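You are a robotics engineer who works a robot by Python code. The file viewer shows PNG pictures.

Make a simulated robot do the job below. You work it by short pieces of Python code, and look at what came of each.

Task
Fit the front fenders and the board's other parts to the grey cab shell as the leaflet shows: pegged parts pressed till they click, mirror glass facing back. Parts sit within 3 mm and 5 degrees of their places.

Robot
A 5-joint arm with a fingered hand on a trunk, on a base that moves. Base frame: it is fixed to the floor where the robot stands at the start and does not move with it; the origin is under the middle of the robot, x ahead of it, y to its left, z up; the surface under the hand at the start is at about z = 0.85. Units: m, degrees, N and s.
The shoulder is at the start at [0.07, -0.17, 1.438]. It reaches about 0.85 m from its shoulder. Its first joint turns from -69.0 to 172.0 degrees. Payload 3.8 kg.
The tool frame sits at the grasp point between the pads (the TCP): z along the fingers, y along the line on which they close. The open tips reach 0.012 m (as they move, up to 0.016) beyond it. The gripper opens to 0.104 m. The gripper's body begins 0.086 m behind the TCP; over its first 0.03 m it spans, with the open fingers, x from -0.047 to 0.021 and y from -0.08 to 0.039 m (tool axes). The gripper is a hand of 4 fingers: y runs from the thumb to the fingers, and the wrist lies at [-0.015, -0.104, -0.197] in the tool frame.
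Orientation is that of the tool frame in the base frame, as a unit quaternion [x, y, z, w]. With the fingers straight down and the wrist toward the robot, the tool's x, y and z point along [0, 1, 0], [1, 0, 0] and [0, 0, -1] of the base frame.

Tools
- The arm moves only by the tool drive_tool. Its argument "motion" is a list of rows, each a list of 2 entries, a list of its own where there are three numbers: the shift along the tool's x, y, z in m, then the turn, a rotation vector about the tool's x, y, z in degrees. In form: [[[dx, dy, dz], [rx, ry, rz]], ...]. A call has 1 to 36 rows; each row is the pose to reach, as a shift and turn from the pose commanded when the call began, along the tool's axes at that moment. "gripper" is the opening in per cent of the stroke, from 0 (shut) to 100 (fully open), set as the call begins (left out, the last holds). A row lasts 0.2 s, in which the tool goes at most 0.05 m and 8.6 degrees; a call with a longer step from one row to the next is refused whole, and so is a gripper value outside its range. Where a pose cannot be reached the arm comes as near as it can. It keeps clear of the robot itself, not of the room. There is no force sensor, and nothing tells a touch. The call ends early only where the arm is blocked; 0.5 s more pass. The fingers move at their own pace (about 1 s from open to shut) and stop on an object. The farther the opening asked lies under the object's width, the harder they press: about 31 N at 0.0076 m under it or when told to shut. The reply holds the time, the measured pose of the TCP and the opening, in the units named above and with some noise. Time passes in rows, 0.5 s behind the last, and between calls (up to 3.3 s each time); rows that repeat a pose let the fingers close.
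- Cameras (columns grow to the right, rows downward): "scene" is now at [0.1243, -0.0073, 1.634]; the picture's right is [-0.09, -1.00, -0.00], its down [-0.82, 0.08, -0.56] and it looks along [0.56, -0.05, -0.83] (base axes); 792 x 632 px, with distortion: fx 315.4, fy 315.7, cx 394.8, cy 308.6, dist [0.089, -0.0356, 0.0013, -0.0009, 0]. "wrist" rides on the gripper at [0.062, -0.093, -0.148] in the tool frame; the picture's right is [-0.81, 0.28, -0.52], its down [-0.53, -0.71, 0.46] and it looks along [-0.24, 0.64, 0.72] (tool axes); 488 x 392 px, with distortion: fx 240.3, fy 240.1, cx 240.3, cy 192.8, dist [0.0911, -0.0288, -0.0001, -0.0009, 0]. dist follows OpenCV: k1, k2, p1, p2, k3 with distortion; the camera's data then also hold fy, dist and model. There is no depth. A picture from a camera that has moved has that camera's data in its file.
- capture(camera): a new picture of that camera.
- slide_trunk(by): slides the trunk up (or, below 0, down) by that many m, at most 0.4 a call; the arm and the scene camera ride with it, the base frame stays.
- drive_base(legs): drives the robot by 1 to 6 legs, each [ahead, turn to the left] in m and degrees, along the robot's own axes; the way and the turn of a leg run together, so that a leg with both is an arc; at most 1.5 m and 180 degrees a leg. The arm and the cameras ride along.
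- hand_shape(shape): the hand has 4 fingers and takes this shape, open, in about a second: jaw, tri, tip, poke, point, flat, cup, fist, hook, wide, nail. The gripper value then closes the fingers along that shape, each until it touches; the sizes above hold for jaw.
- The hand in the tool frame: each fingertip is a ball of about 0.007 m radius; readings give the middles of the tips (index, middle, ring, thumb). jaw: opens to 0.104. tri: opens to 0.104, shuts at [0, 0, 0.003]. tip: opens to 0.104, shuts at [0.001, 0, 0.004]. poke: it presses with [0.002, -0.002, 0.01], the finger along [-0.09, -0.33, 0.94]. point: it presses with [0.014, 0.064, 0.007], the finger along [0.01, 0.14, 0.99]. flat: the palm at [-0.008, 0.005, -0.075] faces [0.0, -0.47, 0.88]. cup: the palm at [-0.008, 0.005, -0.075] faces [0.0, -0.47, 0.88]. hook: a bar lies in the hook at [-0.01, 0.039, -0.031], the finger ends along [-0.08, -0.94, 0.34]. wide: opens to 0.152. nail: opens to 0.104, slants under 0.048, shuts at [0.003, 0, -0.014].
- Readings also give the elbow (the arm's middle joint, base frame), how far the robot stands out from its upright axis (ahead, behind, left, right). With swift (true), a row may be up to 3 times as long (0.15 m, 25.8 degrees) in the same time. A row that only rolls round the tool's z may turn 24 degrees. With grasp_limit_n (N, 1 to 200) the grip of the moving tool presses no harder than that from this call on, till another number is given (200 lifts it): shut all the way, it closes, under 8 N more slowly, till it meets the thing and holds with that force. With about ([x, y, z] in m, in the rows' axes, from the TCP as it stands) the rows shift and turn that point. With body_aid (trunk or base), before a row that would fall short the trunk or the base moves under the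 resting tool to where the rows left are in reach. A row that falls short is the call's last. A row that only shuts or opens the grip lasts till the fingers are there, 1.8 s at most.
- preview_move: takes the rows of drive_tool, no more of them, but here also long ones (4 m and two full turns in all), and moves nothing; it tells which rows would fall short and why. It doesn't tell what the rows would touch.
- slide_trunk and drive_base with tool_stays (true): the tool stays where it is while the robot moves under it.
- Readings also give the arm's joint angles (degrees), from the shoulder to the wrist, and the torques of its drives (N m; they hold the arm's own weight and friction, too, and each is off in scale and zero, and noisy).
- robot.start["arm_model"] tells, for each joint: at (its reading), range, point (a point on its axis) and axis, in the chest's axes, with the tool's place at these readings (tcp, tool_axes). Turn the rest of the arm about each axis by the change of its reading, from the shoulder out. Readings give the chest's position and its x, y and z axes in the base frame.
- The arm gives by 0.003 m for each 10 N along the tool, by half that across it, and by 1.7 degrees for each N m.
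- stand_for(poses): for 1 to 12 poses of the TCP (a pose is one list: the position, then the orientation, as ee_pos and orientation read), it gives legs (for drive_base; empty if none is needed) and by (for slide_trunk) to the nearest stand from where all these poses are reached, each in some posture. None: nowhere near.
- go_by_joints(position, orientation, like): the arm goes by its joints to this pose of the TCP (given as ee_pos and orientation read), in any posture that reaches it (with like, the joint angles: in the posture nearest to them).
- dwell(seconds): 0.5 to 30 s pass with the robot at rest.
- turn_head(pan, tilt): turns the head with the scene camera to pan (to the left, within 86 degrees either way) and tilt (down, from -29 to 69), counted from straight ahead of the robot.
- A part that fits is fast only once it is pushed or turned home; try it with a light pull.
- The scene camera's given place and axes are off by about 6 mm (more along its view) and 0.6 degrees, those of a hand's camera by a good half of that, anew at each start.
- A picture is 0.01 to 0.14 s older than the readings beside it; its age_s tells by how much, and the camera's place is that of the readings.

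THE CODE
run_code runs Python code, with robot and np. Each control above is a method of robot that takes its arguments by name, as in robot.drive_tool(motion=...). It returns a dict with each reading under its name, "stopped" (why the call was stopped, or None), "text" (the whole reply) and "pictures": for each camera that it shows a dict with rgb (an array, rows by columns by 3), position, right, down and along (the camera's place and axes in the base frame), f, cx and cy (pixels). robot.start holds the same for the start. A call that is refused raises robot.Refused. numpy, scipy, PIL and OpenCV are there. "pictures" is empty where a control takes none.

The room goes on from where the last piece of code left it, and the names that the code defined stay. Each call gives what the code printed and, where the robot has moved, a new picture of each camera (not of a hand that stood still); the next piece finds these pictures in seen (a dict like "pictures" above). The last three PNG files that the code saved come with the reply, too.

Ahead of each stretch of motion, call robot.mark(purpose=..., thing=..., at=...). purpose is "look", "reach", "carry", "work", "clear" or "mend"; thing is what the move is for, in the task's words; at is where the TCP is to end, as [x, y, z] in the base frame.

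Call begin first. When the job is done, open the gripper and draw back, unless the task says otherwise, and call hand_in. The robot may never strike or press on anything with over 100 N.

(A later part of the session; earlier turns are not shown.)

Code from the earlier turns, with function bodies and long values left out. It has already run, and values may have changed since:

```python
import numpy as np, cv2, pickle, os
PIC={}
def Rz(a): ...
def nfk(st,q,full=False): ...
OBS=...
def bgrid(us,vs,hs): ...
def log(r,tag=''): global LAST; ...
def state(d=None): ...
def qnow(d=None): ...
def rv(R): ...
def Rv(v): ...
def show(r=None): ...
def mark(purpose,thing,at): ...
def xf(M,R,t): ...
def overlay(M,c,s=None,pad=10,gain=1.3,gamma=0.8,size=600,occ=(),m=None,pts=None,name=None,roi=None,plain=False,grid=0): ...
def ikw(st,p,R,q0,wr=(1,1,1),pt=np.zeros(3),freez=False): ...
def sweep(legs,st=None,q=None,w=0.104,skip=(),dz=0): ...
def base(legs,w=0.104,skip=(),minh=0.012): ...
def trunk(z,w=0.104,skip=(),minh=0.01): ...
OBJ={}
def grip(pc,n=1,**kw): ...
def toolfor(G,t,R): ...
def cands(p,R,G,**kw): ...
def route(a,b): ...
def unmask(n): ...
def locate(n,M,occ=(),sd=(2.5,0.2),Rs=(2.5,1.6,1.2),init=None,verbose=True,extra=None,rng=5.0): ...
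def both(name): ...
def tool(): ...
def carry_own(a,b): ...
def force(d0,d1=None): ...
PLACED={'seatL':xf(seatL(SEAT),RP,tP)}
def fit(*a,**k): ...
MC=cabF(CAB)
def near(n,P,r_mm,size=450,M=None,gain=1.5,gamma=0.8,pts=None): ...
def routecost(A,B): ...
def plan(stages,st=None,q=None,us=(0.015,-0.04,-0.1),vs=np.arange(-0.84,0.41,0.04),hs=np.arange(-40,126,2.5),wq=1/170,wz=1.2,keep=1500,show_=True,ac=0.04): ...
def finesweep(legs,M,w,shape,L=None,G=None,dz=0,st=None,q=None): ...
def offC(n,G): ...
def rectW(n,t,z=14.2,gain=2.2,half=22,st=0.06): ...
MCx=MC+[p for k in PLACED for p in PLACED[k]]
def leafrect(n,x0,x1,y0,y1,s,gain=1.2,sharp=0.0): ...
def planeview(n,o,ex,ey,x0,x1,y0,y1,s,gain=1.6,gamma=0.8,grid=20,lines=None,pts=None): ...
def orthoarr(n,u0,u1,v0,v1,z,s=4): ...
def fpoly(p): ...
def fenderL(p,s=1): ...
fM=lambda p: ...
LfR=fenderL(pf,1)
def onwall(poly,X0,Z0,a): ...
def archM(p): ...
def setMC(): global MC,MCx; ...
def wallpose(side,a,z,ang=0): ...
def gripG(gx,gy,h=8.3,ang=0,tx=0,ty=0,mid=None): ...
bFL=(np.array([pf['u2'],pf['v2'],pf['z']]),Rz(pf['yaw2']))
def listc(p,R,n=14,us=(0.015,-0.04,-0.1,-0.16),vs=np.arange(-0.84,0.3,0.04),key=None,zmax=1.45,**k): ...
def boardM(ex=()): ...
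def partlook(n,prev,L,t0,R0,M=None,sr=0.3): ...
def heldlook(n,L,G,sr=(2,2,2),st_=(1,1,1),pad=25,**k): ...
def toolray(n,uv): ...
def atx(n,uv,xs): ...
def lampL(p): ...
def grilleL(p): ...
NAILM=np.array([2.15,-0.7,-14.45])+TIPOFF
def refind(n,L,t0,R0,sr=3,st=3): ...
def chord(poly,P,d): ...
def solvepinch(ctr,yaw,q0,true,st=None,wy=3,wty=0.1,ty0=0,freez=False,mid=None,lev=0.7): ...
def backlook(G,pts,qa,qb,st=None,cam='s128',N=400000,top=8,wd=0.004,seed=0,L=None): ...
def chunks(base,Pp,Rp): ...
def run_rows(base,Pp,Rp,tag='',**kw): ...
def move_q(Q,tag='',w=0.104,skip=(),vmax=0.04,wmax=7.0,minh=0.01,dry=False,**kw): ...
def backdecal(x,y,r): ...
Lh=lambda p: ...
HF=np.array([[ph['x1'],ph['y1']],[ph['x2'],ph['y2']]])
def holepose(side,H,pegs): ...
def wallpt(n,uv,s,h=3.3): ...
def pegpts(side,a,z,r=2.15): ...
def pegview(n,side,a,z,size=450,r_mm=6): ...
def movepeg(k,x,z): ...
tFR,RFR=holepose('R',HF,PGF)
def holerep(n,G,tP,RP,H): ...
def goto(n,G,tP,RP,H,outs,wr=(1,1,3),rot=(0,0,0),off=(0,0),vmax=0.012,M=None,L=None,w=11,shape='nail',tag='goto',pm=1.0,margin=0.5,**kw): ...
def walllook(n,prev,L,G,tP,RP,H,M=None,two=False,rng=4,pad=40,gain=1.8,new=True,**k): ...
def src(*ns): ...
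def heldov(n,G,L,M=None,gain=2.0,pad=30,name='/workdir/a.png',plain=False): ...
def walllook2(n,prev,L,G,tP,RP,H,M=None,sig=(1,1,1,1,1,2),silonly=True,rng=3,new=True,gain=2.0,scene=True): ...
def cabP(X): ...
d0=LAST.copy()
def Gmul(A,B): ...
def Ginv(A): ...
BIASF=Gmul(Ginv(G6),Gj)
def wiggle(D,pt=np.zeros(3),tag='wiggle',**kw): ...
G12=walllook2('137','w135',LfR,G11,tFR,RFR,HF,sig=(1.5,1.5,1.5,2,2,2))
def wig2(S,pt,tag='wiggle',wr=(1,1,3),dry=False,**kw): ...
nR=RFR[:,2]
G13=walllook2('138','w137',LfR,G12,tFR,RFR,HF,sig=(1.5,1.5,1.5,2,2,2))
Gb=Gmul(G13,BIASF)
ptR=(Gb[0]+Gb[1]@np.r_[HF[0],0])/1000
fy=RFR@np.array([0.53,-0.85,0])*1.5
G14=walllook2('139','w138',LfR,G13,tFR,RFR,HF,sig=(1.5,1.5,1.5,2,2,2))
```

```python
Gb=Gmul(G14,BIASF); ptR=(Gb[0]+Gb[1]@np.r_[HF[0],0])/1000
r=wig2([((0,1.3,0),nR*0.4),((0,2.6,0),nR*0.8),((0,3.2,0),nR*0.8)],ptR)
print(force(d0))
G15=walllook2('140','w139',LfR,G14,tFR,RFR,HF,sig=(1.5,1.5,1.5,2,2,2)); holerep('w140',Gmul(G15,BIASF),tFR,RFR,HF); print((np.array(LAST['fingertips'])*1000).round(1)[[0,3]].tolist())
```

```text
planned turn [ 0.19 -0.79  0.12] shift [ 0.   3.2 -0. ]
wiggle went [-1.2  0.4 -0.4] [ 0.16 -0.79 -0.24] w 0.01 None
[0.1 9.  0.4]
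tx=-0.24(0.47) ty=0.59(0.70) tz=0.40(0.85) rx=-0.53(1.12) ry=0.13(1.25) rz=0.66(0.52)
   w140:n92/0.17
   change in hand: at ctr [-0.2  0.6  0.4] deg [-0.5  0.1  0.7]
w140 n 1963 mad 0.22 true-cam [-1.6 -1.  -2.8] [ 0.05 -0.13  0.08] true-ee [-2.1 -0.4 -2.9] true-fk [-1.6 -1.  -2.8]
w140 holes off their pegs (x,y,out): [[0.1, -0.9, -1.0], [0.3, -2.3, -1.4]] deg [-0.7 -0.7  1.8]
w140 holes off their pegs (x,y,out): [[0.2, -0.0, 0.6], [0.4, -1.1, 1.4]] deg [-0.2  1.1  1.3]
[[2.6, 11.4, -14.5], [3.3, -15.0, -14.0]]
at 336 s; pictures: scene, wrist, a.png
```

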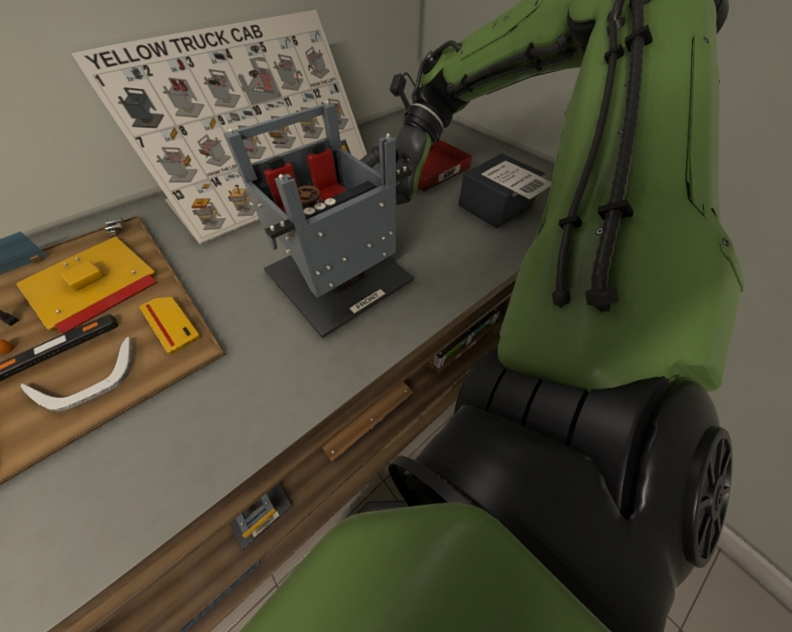

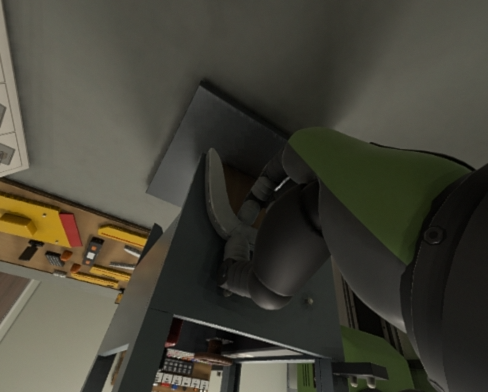

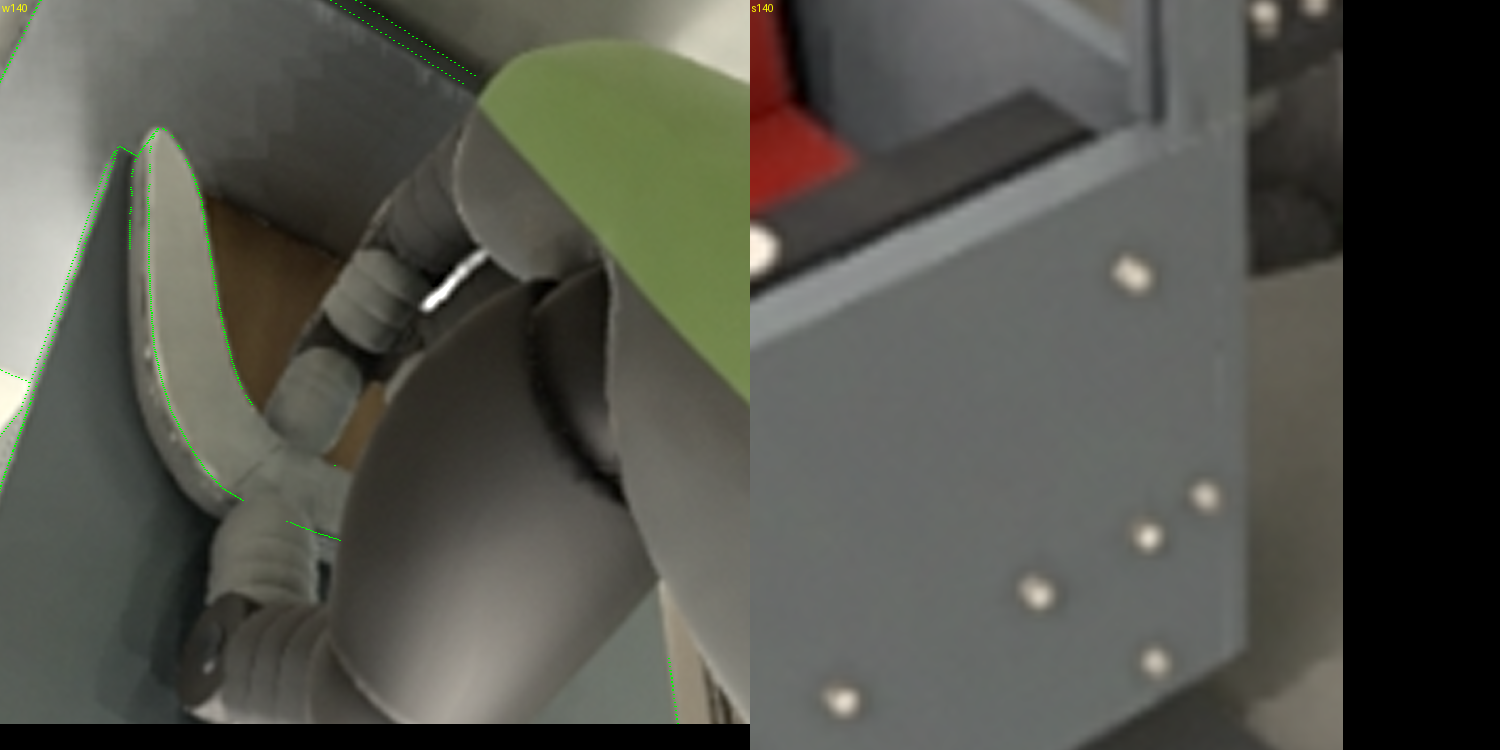

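```python
src('grip')
r=wig2([((0,1.8,0),(0,0,0)),((0,1.8,0),(0,0,0)),((0,-1.5,0),(0,0,0)),((0,-4.5,0),(0,0,0))],ptR); print(force(d0))
G16=walllook2('141','w140',LfR,G15,tFR,RFR,HF,sig=(1.5,1.5,1.5,2,2,2),scene=False); holerep('w141',Gmul(G16,BIASF),tFR,RFR,HF)
r=wig2([((0,0,0),(0,0,0)),((0,0,0),(0,0,0)),((0,-1.5,0),(0,0,0)),((0,-3.2,0),(0,0,0))],ptR,gripper=0,grasp_limit_n=1.5); print(force(d0))
G17=walllook2('142','w141',LfR,G16,tFR,RFR,HF,sig=(2.5,2.5,2.5,2,2,2),scene=False); holerep('w142',Gmul(G17,BIASF),tFR,RFR,HF); print((np.array(LAST['fingertips'])*1000).round(1)[[0,3]].tolist())
```

```text
?? grip
planned turn [0.02 0.   0.01] shift [ 0.  -4.5 -0. ]
wiggle went [ 0.3 -0.1 -0.2] [0.12 0.11 0.22] w 0.0098 None
[-0.2  0.2  1.7]
tx=-0.13(0.44) ty=0.25(0.66) tz=0.53(0.87) rx=-0.27(1.05) ry=0.01(1.18) rz=-0.26(0.52)
   w141:n93/0.16
   change in hand: at ctr [-0.1  0.3  0.5] deg [-0.3  0.  -0.3]
w141 n 1979 mad 0.22 true-cam [-1.8 -1.5 -2.4] [ 0.02 -0.03  0.06] true-ee [-2.1 -0.4 -2.9] true-fk [-1.8 -1.5 -2.4]
w141 holes off their pegs (x,y,out): [[0.0, -1.0, -0.9], [0.2, -2.4, -1.2]] deg [-0.9 -0.4  1.8]
w141 holes off their pegs (x,y,out): [[0.1, -0.1, 0.6], [0.3, -1.1, 1.7]] deg [-0.4  1.4  1.4]
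planned turn [0.01 0.   0.01] shift [ 0.  -3.2 -0. ]
wiggle went [-0.5 -2.5 -0.2] [ 0.03 -0.01 -0.05] w 0.0098 None
[-0.6 -1.5 -0. ]
tx=0.61(0.47) ty=0.10(0.81) tz=1.91(1.03) rx=-0.08(1.21) ry=-0.16(1.35) rz=-0.06(0.51)
   w142:n92/0.20
   change in hand: at ctr [0.6 0.1 1.9] deg [-0.1 -0.2 -0.1]
w142 n 1961 mad 0.24 true-cam [-1.8 -1.1 -2. ] [ 0.04 -0.07  0.09] true-ee [-1.5 -0.3 -2.3] true-fk [-1.8 -1.1 -2. ]
w142 holes off their pegs (x,y,out): [[0.2, -0.9, -0.7], [0.3, -2.4, -0.8]] deg [-0.8 -0.3  1.9]
w142 holes off their pegs (x,y,out): [[0.3, -0.0, 0.8], [0.4, -1.1, 2.0]] deg [-0.3  1.5  1.5]
[[2.5, 11.2, -13.1], [3.1, -14.7, -14.3]]
at 338 s; pictures: scene, wrist, a.png
```

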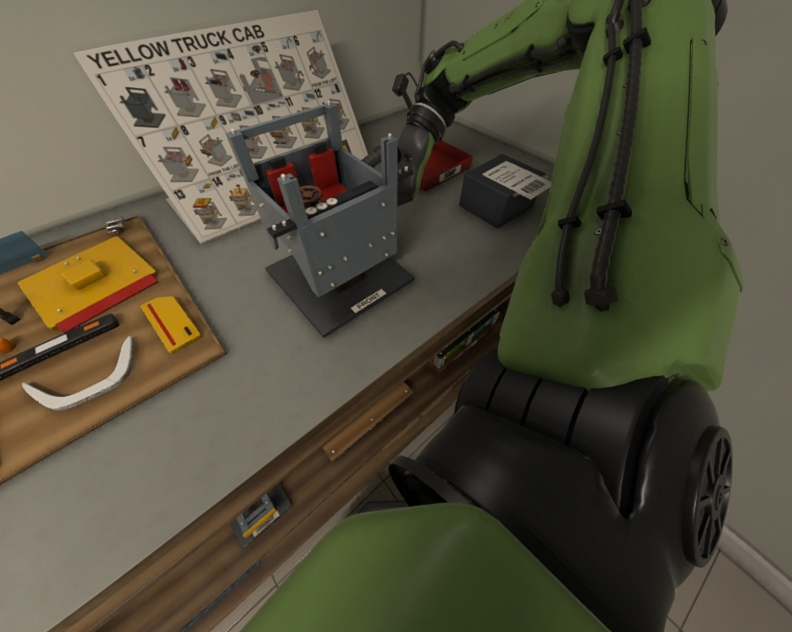

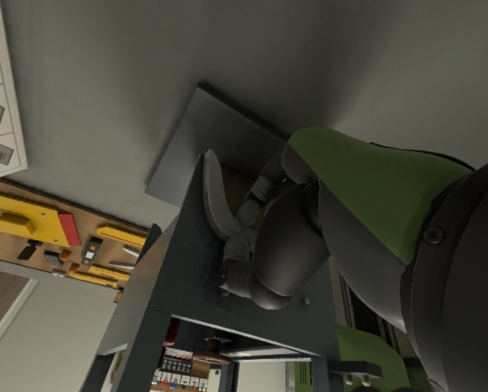

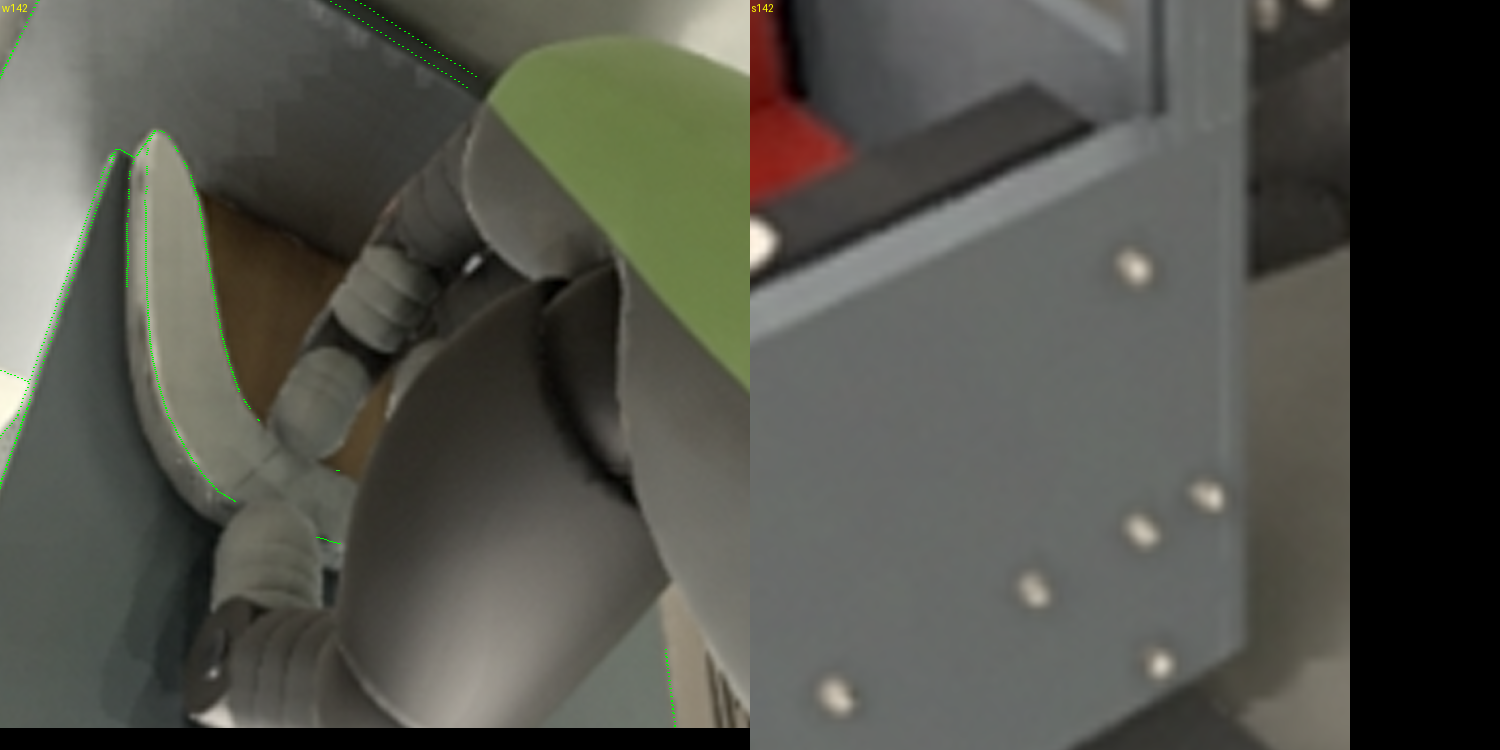

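```python
mark('clear','right front fender',tool()[0]+np.array([0,-0.045,0]))
r=wig2([((0,0,0),(0,0,0)),((0,-3,0),(0,0,0)),((0,-14,0),(0,0,0)),((0,-30,0),(0,0,0)),((0,-45,0),(0,0,0))],ptR,gripper=25,grasp_limit_n=200)
both('143'); src('plan','listc','cands','pc')
```

```text
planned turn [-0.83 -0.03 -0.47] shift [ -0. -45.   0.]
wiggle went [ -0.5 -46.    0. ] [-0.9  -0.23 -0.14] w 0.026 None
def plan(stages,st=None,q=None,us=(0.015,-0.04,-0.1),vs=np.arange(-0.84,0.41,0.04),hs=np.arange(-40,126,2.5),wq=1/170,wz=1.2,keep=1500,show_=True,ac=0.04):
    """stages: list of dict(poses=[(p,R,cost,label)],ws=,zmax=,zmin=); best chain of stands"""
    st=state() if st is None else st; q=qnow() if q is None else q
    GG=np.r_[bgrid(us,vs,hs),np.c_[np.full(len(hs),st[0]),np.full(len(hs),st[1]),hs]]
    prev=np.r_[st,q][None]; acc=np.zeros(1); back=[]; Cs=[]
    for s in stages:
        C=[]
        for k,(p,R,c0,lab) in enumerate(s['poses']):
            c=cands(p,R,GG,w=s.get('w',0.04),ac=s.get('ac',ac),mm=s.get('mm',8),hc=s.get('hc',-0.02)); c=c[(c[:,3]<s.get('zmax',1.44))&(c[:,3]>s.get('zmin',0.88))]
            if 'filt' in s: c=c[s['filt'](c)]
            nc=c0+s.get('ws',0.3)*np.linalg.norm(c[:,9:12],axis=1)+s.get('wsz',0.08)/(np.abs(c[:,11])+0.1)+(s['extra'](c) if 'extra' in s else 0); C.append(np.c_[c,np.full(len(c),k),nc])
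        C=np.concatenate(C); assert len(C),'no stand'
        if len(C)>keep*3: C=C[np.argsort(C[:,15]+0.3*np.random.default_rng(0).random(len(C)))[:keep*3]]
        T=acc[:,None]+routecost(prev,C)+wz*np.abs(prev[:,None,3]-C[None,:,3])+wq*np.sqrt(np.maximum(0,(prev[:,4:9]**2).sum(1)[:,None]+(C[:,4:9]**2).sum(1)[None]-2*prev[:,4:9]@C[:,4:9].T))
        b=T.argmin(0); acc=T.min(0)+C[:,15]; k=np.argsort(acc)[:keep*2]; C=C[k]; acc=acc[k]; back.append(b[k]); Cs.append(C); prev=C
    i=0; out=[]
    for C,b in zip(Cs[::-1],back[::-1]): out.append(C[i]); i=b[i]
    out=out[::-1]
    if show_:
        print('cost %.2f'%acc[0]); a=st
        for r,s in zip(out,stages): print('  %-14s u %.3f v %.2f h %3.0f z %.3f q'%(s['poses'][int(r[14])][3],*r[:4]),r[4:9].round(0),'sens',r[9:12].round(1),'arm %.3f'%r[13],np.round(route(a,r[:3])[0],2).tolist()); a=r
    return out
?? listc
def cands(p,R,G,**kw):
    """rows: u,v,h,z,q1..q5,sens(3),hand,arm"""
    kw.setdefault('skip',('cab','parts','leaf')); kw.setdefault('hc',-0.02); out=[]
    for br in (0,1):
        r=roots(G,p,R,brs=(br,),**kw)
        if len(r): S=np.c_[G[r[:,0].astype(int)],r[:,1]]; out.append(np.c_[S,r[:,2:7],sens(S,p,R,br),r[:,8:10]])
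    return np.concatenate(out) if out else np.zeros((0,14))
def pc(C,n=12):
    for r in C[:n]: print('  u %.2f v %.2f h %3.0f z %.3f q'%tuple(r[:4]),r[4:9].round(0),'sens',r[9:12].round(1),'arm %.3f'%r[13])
at 340 s; pictures: scene, wrist
```

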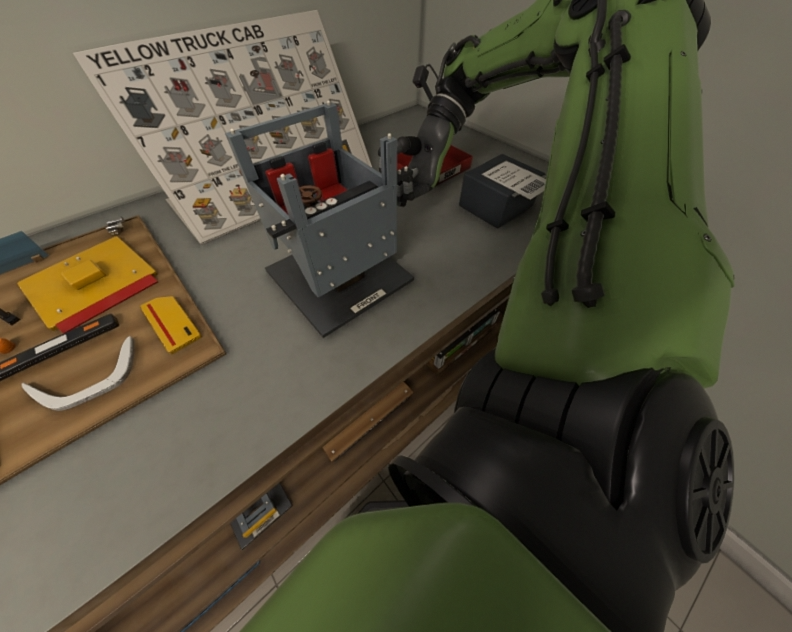

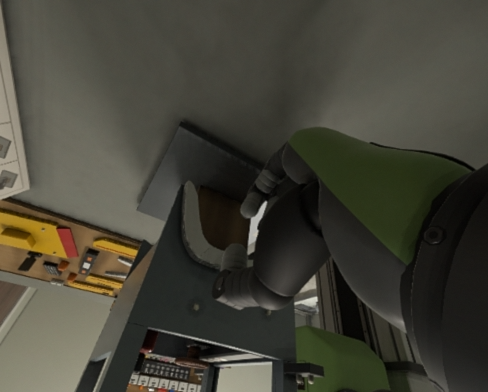

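```python
src('route','curve','base','trunk','reachpath','okpath','finesweep','gripG','toolfor','wallpose','holepose','qtrue','qat','line','finecurve')
```

```text
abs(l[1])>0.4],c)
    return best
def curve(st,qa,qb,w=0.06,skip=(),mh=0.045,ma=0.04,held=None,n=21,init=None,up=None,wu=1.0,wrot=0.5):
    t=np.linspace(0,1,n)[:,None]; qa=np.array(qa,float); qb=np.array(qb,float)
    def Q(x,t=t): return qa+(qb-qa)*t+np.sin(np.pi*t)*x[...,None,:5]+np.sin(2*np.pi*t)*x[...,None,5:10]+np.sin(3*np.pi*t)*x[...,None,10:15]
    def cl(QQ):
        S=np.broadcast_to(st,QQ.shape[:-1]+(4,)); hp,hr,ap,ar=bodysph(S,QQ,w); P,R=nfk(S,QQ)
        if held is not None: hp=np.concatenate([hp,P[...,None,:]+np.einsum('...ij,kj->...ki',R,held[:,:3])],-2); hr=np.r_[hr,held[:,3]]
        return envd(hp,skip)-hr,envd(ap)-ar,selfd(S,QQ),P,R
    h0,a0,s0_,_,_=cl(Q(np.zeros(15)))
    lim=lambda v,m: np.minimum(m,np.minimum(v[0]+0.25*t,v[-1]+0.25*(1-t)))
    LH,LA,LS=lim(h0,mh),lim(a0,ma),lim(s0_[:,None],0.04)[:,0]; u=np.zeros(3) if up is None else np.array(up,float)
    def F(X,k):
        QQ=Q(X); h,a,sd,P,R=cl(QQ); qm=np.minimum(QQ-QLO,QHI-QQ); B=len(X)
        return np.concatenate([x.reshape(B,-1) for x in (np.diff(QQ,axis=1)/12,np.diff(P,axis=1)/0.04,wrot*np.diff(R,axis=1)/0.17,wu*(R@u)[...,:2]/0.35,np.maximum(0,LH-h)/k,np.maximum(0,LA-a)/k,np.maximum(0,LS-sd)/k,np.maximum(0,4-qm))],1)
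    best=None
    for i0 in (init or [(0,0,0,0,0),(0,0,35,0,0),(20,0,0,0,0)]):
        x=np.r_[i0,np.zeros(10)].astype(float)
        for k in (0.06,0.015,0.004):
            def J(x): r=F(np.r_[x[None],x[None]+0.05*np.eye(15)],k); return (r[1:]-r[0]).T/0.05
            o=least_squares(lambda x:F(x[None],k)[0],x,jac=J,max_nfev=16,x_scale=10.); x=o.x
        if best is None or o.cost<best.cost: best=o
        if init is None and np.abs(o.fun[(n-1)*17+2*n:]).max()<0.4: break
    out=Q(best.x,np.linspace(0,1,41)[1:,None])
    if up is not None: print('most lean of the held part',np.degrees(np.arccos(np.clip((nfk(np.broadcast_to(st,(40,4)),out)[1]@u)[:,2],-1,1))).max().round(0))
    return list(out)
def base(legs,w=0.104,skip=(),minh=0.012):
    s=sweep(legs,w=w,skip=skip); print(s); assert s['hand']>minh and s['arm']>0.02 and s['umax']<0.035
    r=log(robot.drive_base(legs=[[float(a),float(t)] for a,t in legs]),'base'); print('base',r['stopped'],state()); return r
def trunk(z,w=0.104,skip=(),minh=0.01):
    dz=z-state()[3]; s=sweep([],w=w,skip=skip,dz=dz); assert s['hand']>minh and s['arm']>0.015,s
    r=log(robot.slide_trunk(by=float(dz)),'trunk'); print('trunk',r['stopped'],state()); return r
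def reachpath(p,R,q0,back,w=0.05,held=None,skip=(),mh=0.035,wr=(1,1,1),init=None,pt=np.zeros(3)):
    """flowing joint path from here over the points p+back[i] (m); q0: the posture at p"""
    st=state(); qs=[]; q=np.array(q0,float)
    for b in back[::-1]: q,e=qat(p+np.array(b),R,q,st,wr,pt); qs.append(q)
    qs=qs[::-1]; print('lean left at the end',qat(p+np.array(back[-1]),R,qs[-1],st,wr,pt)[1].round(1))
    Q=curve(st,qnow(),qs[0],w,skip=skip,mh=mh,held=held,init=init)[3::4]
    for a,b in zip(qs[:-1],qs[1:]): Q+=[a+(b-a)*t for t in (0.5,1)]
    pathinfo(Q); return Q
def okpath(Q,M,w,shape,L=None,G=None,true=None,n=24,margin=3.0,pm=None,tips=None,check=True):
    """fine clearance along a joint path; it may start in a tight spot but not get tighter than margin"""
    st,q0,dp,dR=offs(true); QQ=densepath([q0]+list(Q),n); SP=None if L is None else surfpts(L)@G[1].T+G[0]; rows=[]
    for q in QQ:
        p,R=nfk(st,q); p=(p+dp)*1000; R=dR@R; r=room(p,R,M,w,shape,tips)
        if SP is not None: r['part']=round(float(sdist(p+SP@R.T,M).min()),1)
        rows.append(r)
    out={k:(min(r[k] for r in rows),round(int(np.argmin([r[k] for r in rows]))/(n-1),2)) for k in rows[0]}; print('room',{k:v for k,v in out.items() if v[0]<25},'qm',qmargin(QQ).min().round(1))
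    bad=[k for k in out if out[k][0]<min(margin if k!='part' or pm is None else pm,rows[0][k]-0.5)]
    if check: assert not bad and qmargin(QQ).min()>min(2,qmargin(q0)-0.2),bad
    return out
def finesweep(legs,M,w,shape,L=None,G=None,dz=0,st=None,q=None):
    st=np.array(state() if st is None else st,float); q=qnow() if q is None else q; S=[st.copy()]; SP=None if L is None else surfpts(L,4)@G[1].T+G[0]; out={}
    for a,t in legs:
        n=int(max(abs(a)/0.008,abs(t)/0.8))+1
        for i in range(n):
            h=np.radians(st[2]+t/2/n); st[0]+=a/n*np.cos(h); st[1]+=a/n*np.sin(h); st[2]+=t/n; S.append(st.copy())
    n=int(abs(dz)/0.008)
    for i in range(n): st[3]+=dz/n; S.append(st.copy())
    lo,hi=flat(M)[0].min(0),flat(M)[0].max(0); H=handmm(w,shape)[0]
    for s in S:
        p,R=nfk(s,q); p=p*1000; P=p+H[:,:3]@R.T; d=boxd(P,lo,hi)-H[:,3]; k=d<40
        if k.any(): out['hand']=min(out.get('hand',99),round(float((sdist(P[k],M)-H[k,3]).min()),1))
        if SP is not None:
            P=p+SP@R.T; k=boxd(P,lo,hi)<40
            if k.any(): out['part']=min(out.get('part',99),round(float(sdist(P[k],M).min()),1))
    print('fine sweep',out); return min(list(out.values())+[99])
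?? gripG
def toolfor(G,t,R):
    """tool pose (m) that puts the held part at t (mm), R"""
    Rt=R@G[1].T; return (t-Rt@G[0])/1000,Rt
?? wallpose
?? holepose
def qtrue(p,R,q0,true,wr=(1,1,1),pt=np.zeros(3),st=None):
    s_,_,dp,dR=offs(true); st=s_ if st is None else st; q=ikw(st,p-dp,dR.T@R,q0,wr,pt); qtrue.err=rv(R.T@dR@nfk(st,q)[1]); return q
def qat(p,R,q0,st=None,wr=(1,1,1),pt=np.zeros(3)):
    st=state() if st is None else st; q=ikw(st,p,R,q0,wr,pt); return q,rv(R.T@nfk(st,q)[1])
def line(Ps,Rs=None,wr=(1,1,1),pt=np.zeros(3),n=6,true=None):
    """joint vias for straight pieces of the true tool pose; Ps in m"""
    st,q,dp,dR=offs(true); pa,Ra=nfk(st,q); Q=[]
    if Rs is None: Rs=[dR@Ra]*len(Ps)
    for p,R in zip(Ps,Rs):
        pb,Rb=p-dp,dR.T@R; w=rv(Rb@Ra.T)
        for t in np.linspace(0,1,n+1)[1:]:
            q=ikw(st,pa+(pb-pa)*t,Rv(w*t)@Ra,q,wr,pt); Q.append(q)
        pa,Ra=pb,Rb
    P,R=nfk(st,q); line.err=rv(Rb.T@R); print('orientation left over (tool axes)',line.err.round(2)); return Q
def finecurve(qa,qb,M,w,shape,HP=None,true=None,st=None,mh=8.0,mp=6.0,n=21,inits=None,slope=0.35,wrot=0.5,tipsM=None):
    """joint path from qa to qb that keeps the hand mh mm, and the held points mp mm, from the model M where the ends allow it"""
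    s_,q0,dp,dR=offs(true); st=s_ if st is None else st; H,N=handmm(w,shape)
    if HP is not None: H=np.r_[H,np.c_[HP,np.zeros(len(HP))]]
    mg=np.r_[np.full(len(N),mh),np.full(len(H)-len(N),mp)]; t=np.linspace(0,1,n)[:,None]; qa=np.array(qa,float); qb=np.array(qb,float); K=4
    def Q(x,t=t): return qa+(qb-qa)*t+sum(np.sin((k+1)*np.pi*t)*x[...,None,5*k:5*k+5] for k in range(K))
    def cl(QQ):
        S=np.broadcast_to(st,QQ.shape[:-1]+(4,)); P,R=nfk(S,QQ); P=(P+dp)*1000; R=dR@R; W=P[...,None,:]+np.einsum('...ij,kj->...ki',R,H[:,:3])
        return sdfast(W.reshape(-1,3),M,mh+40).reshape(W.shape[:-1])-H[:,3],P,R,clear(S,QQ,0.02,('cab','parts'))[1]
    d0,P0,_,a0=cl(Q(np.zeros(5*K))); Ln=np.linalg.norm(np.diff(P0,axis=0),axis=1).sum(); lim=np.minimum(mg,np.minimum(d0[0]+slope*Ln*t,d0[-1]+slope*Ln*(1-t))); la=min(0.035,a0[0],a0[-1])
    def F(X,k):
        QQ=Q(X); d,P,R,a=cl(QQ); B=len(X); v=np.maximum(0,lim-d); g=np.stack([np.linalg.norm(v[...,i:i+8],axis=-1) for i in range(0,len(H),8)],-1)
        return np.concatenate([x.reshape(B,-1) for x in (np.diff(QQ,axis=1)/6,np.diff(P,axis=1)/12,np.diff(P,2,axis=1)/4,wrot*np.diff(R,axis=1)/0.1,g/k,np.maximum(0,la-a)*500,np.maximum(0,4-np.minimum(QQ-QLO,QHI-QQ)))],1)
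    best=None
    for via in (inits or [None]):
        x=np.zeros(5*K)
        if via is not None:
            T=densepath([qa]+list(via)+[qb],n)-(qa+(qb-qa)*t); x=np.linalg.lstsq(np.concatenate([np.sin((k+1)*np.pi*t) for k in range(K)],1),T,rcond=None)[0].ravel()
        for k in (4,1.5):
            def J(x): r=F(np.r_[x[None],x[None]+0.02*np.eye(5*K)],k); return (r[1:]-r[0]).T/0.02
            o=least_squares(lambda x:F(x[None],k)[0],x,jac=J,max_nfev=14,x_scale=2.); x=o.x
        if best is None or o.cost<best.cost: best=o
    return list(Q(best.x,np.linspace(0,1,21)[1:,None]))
at 340 s; pictures: none, as the robot has not moved
```

```python
import inspect
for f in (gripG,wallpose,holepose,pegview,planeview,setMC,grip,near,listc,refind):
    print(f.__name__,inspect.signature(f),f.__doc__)
print(type(PLACED), list(PLACED) if isinstance(PLACED,dict) else len(PLACED))
tt,RR=wallpose('R',78.15,972.77,-0.25); print(tt-tFR,rv(RR@RFR.T))
PIC['w143']['own']=carry_own('w142','w143'); unmask('w143')
Mf=xf(LfR,RFR@Rz(1.5),tFR+np.array([0,0,-1.]))
locate('w143',MCx,occ=Mf,init=PIC['w143']['own'],rng=3)
def fnw(p,cam=None):
    t,R=wallpose('R',p['a'],p['z'],p['ang']); return xf(LfR,R,t+R[:,2]*p['o'])
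pF=fit(lambda p:fnw(p),dict(a=78.3,z=971.8,ang=1.2,o=0),dict(a=2,z=2,ang=2,o=0.05),['w143'],Rs=(2,1.4,1.2),step=1.0,silonly=True)
overlay(MCx+fnw(pF),'w143',size=1100,gain=2.2,roi=(150,160,330,340)).save('/workdir/a.png')
```

```text
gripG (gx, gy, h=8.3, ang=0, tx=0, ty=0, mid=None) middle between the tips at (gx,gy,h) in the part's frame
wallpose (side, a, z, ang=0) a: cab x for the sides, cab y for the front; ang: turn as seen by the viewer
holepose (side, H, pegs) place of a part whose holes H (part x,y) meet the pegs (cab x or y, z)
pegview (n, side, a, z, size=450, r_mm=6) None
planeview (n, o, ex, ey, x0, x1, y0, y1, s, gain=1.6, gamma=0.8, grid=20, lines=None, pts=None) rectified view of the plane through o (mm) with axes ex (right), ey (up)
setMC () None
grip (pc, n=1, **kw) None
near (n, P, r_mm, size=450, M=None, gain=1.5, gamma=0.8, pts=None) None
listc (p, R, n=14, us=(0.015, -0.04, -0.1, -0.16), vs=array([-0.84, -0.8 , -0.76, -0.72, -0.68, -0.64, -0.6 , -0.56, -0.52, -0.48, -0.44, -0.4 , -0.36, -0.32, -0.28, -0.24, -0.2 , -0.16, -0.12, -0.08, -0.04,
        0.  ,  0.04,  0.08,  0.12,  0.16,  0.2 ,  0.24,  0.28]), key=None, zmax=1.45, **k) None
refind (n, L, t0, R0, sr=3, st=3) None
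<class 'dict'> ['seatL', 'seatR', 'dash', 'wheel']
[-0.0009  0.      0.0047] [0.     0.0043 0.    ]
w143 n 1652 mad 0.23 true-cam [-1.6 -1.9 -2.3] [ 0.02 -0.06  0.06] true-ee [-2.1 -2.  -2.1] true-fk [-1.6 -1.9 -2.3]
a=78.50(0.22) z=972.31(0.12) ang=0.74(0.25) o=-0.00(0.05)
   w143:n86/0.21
at 340 s; pictures: a.png
```

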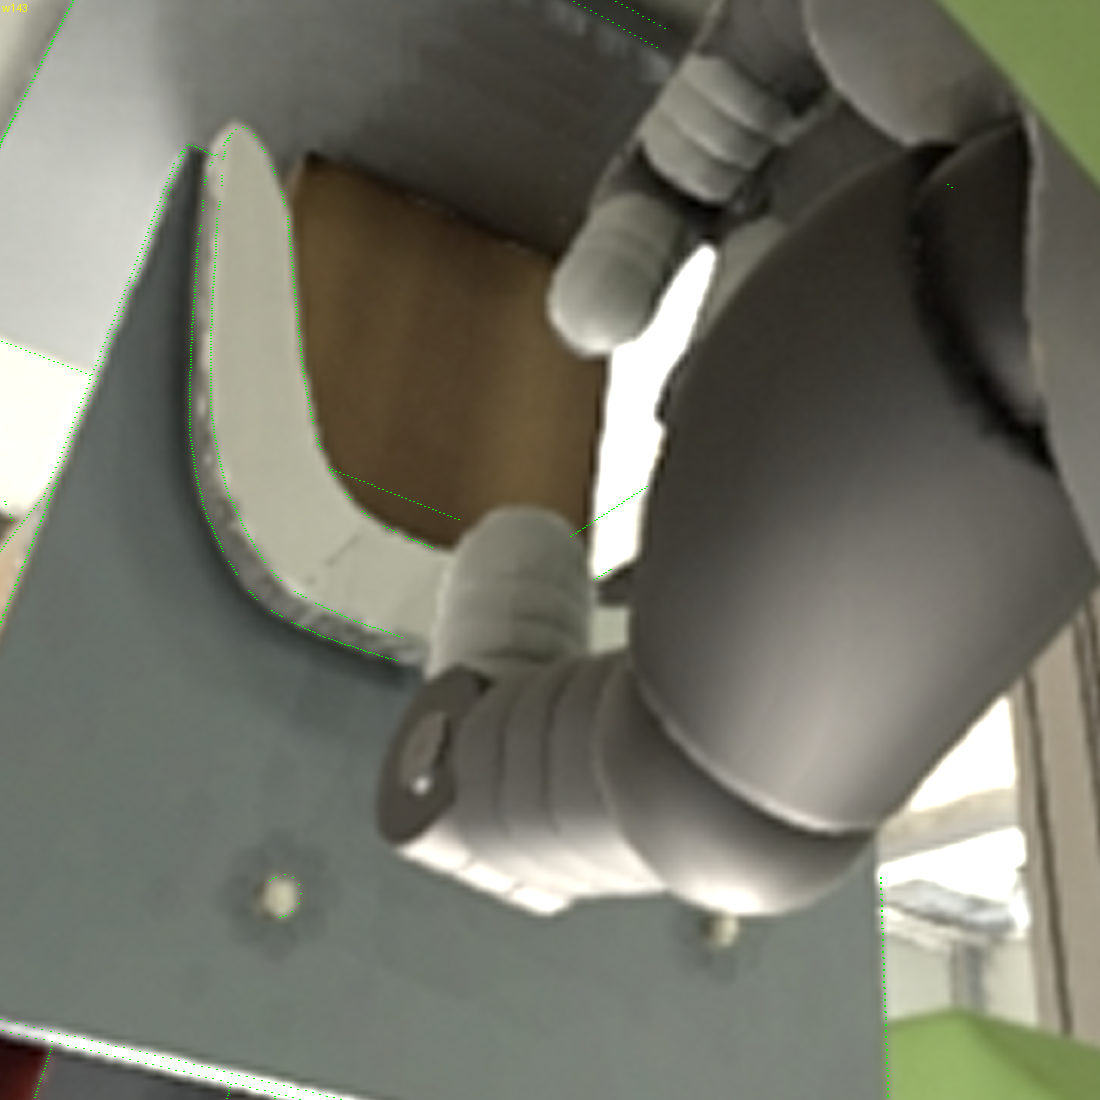

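```python
print(type(PLACED['wheel']),len(PLACED['wheel'])); print(bFL, NAILM)
PLACED['fenderR']=fnw(pF); setMC(); print(len(MC),len(MCx))
tFL,RFL=wallpose('L',78.5,972.3,-0.74); HFL=HF*[-1,1]
print(tFL,RFL.round(3))
def boardpose(p,z=852.6): return np.array([p[0],p[1],z]),Rz(p[2])
print(OBJ['fenders'].p)
```

```text
<class 'list'> 21
(array([ 514.6653, -227.0033,  852.6992]), array([[ 0.0737, -0.9973,  0.    ],
       [ 0.9973,  0.0737,  0.    ],
       [ 0.    ,  0.    ,  1.    ]])) [  3.85  -0.6  -13.95]
49 86
[ 500.0708 -518.4478  972.3   ] [[-1.    -0.013  0.011]
 [ 0.011  0.     1.   ]
 [-0.013  1.     0.   ]]
{'n0': 1.9605848609097656, 'n1': 0.8146720773728019, 'n2': 0.40250356705053425, 'n3': 0.24623484284595654, 'n4': 0.16687421959640383, 'n5': 0.2418311747912416, 'n6': -0.06557487730348724, 'n7': -0.025436135542477544, 'n8': -0.00028903336630395696, 'n9': -0.394694019581285, 'n10': 0.05293840238580556, 'n11': 0.09730394670375969, 'n12': -0.05206645104799269, 'n13': 0.11012115163931813, 'n14': 0.08591742975273751, 'n15': 0.12126121206887226, 'n16': 0.007056984920995387, 'n17': 0.09360324187587998, 'n18': 0.14852963930293195, 'n19': 0.04527097418888612, 'n20': 0.1771214897968689, 'n21': 0.20708524822932484, 'n22': 0.2545315771963172, 'n23': 0.376538741934219, 'n24': 0.40907233865847553, 'n25': 0.32089799625891785, 'n26': 0.26339755024727873, 'n27': 0.30326850451920057, 'n28': 0.9106409223328189, 'n29': 0.7796601929088807, 'n30': 0.2911940144577315, 'n31': 0.6347117076509444, 'n32': 0.7448394327380125, 'n33': 1.2581582356574763, 'n34': 0.7674869414520004, 'n35': 0.13669063259054906, 'n36': 0.4680155173219688, 'n37': 0.42065755258136583, 'n38': 0.3236941479782279, 'n39': 0.1750100906930124, 'n40': 0.36225463963773497, 'n41': 0.20492731712976994, 'n42': 0.3480495262046949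, 'n43': 0.3012694276524977, 'n44': -0.052053483547303825, 'n45': -0.26716802055205, 'n46': -0.40302246030379785, 'n47': -0.4510294951242845, 'n48': -0.20429123834652524, 'n49': -0.2153677207036297, 'n50': 0.3490402337773969, 'n51': 0.3203706978466577, 'n52': 0.37062292434795463, 'n53': 0.38324634689654735, 'n54': 0.392614727218642, 'n55': 0.34083586692222784, 'n56': 0.34042461665972334, 'n57': 0.49239839118569706, 'n58': 0.35397337454833694, 'n59': 0.3550786468487418, 'n60': 0.48594871891705677, 'n61': 0.5489474124401234, 'n62': 0.23666613754003546, 'n63': 1.1364383537124527, 't': 8.198137945237244, 'z': 852.6991578663335, 'u1': np.float64(745.8059909275045), 'v1': np.float64(-67.62014026131439), 'yaw1': np.float64(94.83509987070552), 'u2': 514.6653328943153, 'v2': -227.00327055005593, 'yaw2': 85.77341464103202}
at 340 s; pictures: none, as the robot has not moved
```

```python
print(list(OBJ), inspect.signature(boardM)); src('boardM','routecost'); 
Gp=gripG(5,-2,9.5,0,mid=NAILM); print(Gp)
pk=[(*toolfor(gripG(5,-2,9.5,a,mid=NAILM),*bFL),abs(a)*0.01,'pickL %d'%a) for a in (0,)]
pl=[(*toolfor(Gp,tFL,RFL),0,'placeL')]
print(pk,pl)
out=plan([dict(poses=pk),dict(poses=pl)])
listc(*pl[0][:2],n=16)
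```

```text
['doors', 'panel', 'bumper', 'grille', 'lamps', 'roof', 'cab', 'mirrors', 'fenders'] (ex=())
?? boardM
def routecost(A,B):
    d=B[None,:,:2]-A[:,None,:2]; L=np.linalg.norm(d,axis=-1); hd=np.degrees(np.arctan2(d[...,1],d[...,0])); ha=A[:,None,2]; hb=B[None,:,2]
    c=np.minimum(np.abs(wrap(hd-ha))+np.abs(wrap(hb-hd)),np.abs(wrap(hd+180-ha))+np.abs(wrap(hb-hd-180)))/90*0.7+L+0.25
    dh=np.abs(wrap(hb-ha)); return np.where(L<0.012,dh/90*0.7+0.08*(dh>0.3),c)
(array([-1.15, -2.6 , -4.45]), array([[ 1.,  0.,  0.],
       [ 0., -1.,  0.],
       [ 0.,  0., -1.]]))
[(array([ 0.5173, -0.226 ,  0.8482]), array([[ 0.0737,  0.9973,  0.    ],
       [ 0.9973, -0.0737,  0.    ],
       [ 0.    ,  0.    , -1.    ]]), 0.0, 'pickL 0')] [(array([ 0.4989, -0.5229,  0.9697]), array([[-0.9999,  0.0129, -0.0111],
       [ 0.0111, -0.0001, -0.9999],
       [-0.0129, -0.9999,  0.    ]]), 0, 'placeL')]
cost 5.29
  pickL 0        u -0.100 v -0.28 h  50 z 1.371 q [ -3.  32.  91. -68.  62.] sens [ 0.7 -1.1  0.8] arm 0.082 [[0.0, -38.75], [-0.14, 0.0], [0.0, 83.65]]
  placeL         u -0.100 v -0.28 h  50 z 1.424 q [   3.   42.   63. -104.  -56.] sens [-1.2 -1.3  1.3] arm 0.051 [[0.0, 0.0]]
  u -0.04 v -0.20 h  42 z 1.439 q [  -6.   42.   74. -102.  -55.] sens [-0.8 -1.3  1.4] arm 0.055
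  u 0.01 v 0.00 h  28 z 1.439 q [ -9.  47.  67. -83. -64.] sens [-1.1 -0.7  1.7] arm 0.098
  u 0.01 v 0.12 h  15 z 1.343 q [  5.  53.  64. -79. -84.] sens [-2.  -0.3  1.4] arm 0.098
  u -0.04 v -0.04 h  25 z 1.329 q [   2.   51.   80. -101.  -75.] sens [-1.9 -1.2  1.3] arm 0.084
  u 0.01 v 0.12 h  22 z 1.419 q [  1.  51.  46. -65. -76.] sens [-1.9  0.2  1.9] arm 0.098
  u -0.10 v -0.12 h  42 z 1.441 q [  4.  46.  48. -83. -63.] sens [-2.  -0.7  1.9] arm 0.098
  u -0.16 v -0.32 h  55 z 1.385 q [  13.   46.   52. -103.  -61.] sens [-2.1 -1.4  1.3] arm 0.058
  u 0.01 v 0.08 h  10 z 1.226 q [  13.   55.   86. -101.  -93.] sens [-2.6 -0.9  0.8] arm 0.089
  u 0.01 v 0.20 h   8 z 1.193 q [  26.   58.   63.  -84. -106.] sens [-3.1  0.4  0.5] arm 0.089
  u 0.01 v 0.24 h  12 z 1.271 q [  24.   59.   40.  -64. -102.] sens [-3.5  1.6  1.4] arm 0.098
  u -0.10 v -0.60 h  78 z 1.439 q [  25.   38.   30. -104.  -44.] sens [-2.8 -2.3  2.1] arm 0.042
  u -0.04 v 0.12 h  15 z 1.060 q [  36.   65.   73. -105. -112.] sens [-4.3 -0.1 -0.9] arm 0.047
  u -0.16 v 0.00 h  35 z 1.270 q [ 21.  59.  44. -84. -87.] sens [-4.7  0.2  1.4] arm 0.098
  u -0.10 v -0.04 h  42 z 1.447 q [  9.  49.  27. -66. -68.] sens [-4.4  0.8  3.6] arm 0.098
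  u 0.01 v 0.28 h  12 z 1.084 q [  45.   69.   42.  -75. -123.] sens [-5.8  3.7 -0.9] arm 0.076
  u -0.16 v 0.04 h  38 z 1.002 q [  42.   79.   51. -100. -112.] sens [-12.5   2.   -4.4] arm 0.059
at 340 s; pictures: none, as the robot has not moved
```

```python
def common(stages,us,vs,hs,zmax=1.45,n=14,key=None,**kw):
    GG=bgrid(us,vs,hs); Cs=[]
    for p,R in stages:
        c=cands(p,R,GG,**{**dict(w=0.04,ac=0.04,mm=8),**kw}); Cs.append(c[c[:,3]<zmax])
    rows=[]
    for a in Cs[0]:
        ch=[a]
        for C in Cs[1:]:
            k=np.nonzero(np.abs(C[:,:3]-a[:3]).sum(1)<1e-6)[0]
            if not len(k): break
            ch.append(C[k[np.argmin(np.abs(C[k,4:9]-ch[-1][4:9]).sum(1)/170+np.abs(C[k,3]-ch[-1][3]))]])
        else: rows.append(np.array(ch))
    sc=lambda r:0.3*np.linalg.norm(r[:,9:12],axis=1).sum()+routecost(state()[None],r[:1])[0,0]+1.2*np.abs(np.diff(r[:,3])).sum()+(key(r) if key else 0)
    rows.sort(key=sc)
    for r in rows[:n]: print('u %.3f v %.2f h %.1f |'%tuple(r[0,:3]),' | '.join('z %.3f q %s s %s a %.0f'%(x[3],x[4:9].round(0).astype(int).tolist(),x[9:12].round(1).tolist(),x[13]*1000) for x in r),'%.2f'%sc(r))
    return rows
rows=common([pk[0][:2],pl[0][:2]],(0.01,-0.02,-0.05,-0.08),np.arange(-0.3,0.05,0.03),np.arange(10,70,2.5))
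```

```text
u -0.080 v -0.27 h 50.0 | z 1.366 q [-8, 33, 97, -70, 65] s [0.8, -1.1, 0.9] a 82 | z 1.450 q [0, 41, 63, -101, -54] s [-1.0, -1.2, 1.4] a 56 2.67
u 0.010 v -0.06 h 30.0 | z 1.448 q [-19, 30, 91, -44, 51] s [0.7, -0.7, 0.4] a 82 | z 1.429 q [-11, 46, 76, -92, -61] s [-1.0, -1.1, 1.6] a 86 2.70
u 0.010 v -0.09 h 32.5 | z 1.404 q [-22, 33, 102, -54, 57] s [0.8, -0.7, 0.6] a 82 | z 1.435 q [-12, 45, 78, -95, -58] s [-0.9, -1.2, 1.6] a 77 2.70
u -0.020 v -0.09 h 35.0 | z 1.445 q [-17, 31, 89, -45, 56] s [0.8, -0.6, 0.5] a 82 | z 1.445 q [-8, 45, 69, -90, -60] s [-1.0, -1.0, 1.6] a 89 2.71
u 0.010 v -0.09 h 30.0 | z 1.406 q [-19, 30, 101, -54, 51] s [0.8, -0.8, 0.6] a 82 | z 1.406 q [-11, 46, 84, -100, -61] s [-1.0, -1.4, 1.6] a 66 2.73
u 0.010 v -0.12 h 35.0 | z 1.372 q [-23, 35, 110, -62, 60] s [0.9, -0.8, 0.7] a 82 | z 1.441 q [-13, 43, 79, -98, -56] s [-0.7, -1.3, 1.6] a 67 2.75
u -0.080 v -0.24 h 45.0 | z 1.364 q [-6, 31, 97, -68, 59] s [0.7, -1.1, 0.8] a 82 | z 1.407 q [0, 43, 72, -106, -58] s [-1.1, -1.4, 1.3] a 45 2.76
u -0.080 v -0.24 h 47.5 | z 1.383 q [-9, 33, 94, -65, 63] s [0.7, -1.0, 0.8] a 82 | z 1.443 q [0, 42, 64, -100, -55] s [-1.1, -1.2, 1.4] a 61 2.76
u -0.020 v -0.12 h 35.0 | z 1.408 q [-17, 31, 98, -55, 55] s [0.8, -0.8, 0.6] a 82 | z 1.424 q [-8, 45, 76, -98, -60] s [-1.0, -1.2, 1.5] a 70 2.78
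u 0.010 v -0.12 h 32.5 | z 1.368 q [-20, 32, 110, -63, 55] s [0.8, -0.9, 0.7] a 82 | z 1.411 q [-12, 45, 85, -103, -59] s [-0.9, -1.4, 1.6] a 56 2.79
u -0.020 v -0.09 h 32.5 | z 1.446 q [-15, 29, 88, -46, 51] s [0.7, -0.7, 0.5] a 82 | z 1.416 q [-7, 46, 75, -96, -62] s [-1.1, -1.2, 1.6] a 79 2.79
u 0.010 v -0.15 h 37.5 | z 1.344 q [-23, 35, 115, -69, 63] s [1.0, -0.9, 0.9] a 82 | z 1.445 q [-14, 42, 81, -100, -54] s [-0.6, -1.3, 1.5] a 58 2.80
u -0.080 v -0.21 h 42.5 | z 1.387 q [-7, 30, 93, -62, 57] s [0.7, -1.0, 0.7] a 82 | z 1.400 q [0, 44, 72, -105, -60] s [-1.2, -1.4, 1.3] a 52 2.81
u -0.080 v -0.21 h 45.0 | z 1.402 q [-9, 32, 90, -59, 61] s [0.7, -0.9, 0.8] a 82 | z 1.435 q [-1, 43, 64, -98, -58] s [-1.2, -1.2, 1.4] a 67 2.81
at 340 s; pictures: none, as the robot has not moved
```

```python
src('sweep','route','envd')
stT=np.array([-0.10,-0.28,50.]); legs=route(state(),stT)[0]; print(legs)
print(sweep([],w=0.03,dz=1.42-state()[3],skip=('cab',))); print(finesweep([],MCx,26,'nail',dz=0.3))
s2=state().copy(); s2[3]=1.42
```

```text
[[0, np.float64(-38.74636856624872)], [np.float64(-0.1391777462196618), 0], [0, np.float64(83.6458457411776)]]
{'hand': 0.077, 'arm': 0.093, 'umax': 0.016, 'end': array([ 0.0159, -0.3571,  5.1005,  1.42  ])}
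fine sweep {'hand': 40.8}
40.8
(legs, st=None, q=None, w=0.104, skip=(), dz=0)
at 340 s; pictures: none, as the robot has not moved
```

```python
s=sweep(legs,st=s2,w=0.03); print(s, list(OBS)); assert s['hand']>0.04 and s['arm']>0.04
mark('reach','left front fender',pk[0][0]+np.array([0,0,0.05]))
trunk(1.42,w=0.03); base(legs,w=0.03); show(); both('144')
```

```text
{'hand': 0.043, 'arm': 0.044, 'umax': 0.016, 'end': array([-0.1 , -0.28, 50.  ,  1.42])} ['table', 'wall', 'rwall', 'shelf', 'cab', 'printer', 'tray', 'parts']
Traceback (most recent call last):
  File "code330", line 3, in <module>
    trunk(1.42,w=0.03); base(legs,w=0.03); show(); both('144')
    ~~~~~^^^^^^^^^^^^^
AssertionError: {'hand': -0.002, 'arm': 0.093, 'umax': 0.016, 'end': array([ 0.0159, -0.3571,  5.1005,  1.42  ])}
at 340 s; pictures: none, as the robot has not moved
```

```python
print(OBS)
for k in OBS: print(k,sweep(legs,st=s2,w=0.03,skip=tuple(o for o in list(OBS)+['leaf'] if o!=k)))
s3=s2.copy(); s3[3]=1.33; print(sweep(legs,st=s3,w=0.03))
```

```text
{'table': ([0.293, -1.25, 0.0], [0.975, 0.21, 0.848]), 'wall': ([0.965, -2, 0], [2, 2, 3]), 'rwall': ([-2, -2, 0], [2, -1.23, 3]), 'shelf': ([0.72, -1.3, 1.465], [1, 0.25, 1.9]), 'cab': ([0.412, -0.7, 0.85], [0.565, -0.487, 1.09]), 'printer': ([0.38, -1.11, 0.85], [0.55, -0.925, 0.95]), 'tray': ([0.6, -1.13, 0.85], [0.8, -0.92, 0.89]), 'parts': ([0.468, -0.382, 0.85], [0.892, 0.057, 0.93])}
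table {'hand': 0.423, 'arm': 0.044, 'umax': 0.016, 'end': array([-0.1 , -0.28, 50.  ,  1.42])}
wall {'hand': 0.271, 'arm': 0.044, 'umax': 0.016, 'end': array([-0.1 , -0.28, 50.  ,  1.42])}
rwall {'hand': 0.09, 'arm': 0.044, 'umax': 0.016, 'end': array([-0.1 , -0.28, 50.  ,  1.42])}
shelf {'hand': 0.043, 'arm': 0.044, 'umax': 0.016, 'end': array([-0.1 , -0.28, 50.  ,  1.42])}
cab {'hand': 0.181, 'arm': 0.044, 'umax': 0.016, 'end': array([-0.1 , -0.28, 50.  ,  1.42])}
printer {'hand': 0.323, 'arm': 0.044, 'umax': 0.016, 'end': array([-0.1 , -0.28, 50.  ,  1.42])}
tray {'hand': 0.416, 'arm': 0.044, 'umax': 0.016, 'end': array([-0.1 , -0.28, 50.  ,  1.42])}
parts {'hand': 0.341, 'arm': 0.044, 'umax': 0.016, 'end': array([-0.1 , -0.28, 50.  ,  1.42])}
{'hand': 0.09, 'arm': 0.092, 'umax': 0.016, 'end': array([-0.1 , -0.28, 50.  ,  1.33])}
at 340 s; pictures: none, as the robot has not moved
```

```python
s3=s2.copy(); s3[3]=1.395; s=sweep(legs,st=s3,w=0.03); print(s); assert s['hand']>0.05 and s['arm']>0.05
mark('reach','left front fender',pk[0][0]+np.array([0,0,0.03]))
trunk(1.395,w=0.03,skip=('cab',)); base(legs,w=0.03); show(); both('144')
```

```text
{'hand': 0.062, 'arm': 0.056, 'umax': 0.016, 'end': array([-0.1  , -0.28 , 50.   ,  1.395])}
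trunk None [ 0.0168 -0.3575  5.093   1.395 ]
{'hand': 0.063, 'arm': 0.056, 'umax': 0.017, 'end': array([-0.0991, -0.2804, 49.9925,  1.395 ])}
base None [-0.1004 -0.2815 48.2903  1.396 ]
t 351.2 stop None | st [-0.1004 -0.2815 48.2903  1.396 ] q [ -41.6  121.6   64.    91.4 -113.1] 
  tcp [ 0.5047 -0.2     1.2925] y [-0.0845 -0.1377 -0.9869] z [-0.6669  0.7437 -0.0466] w 0.026 nail
at 351 s; pictures: scene, wrist
```

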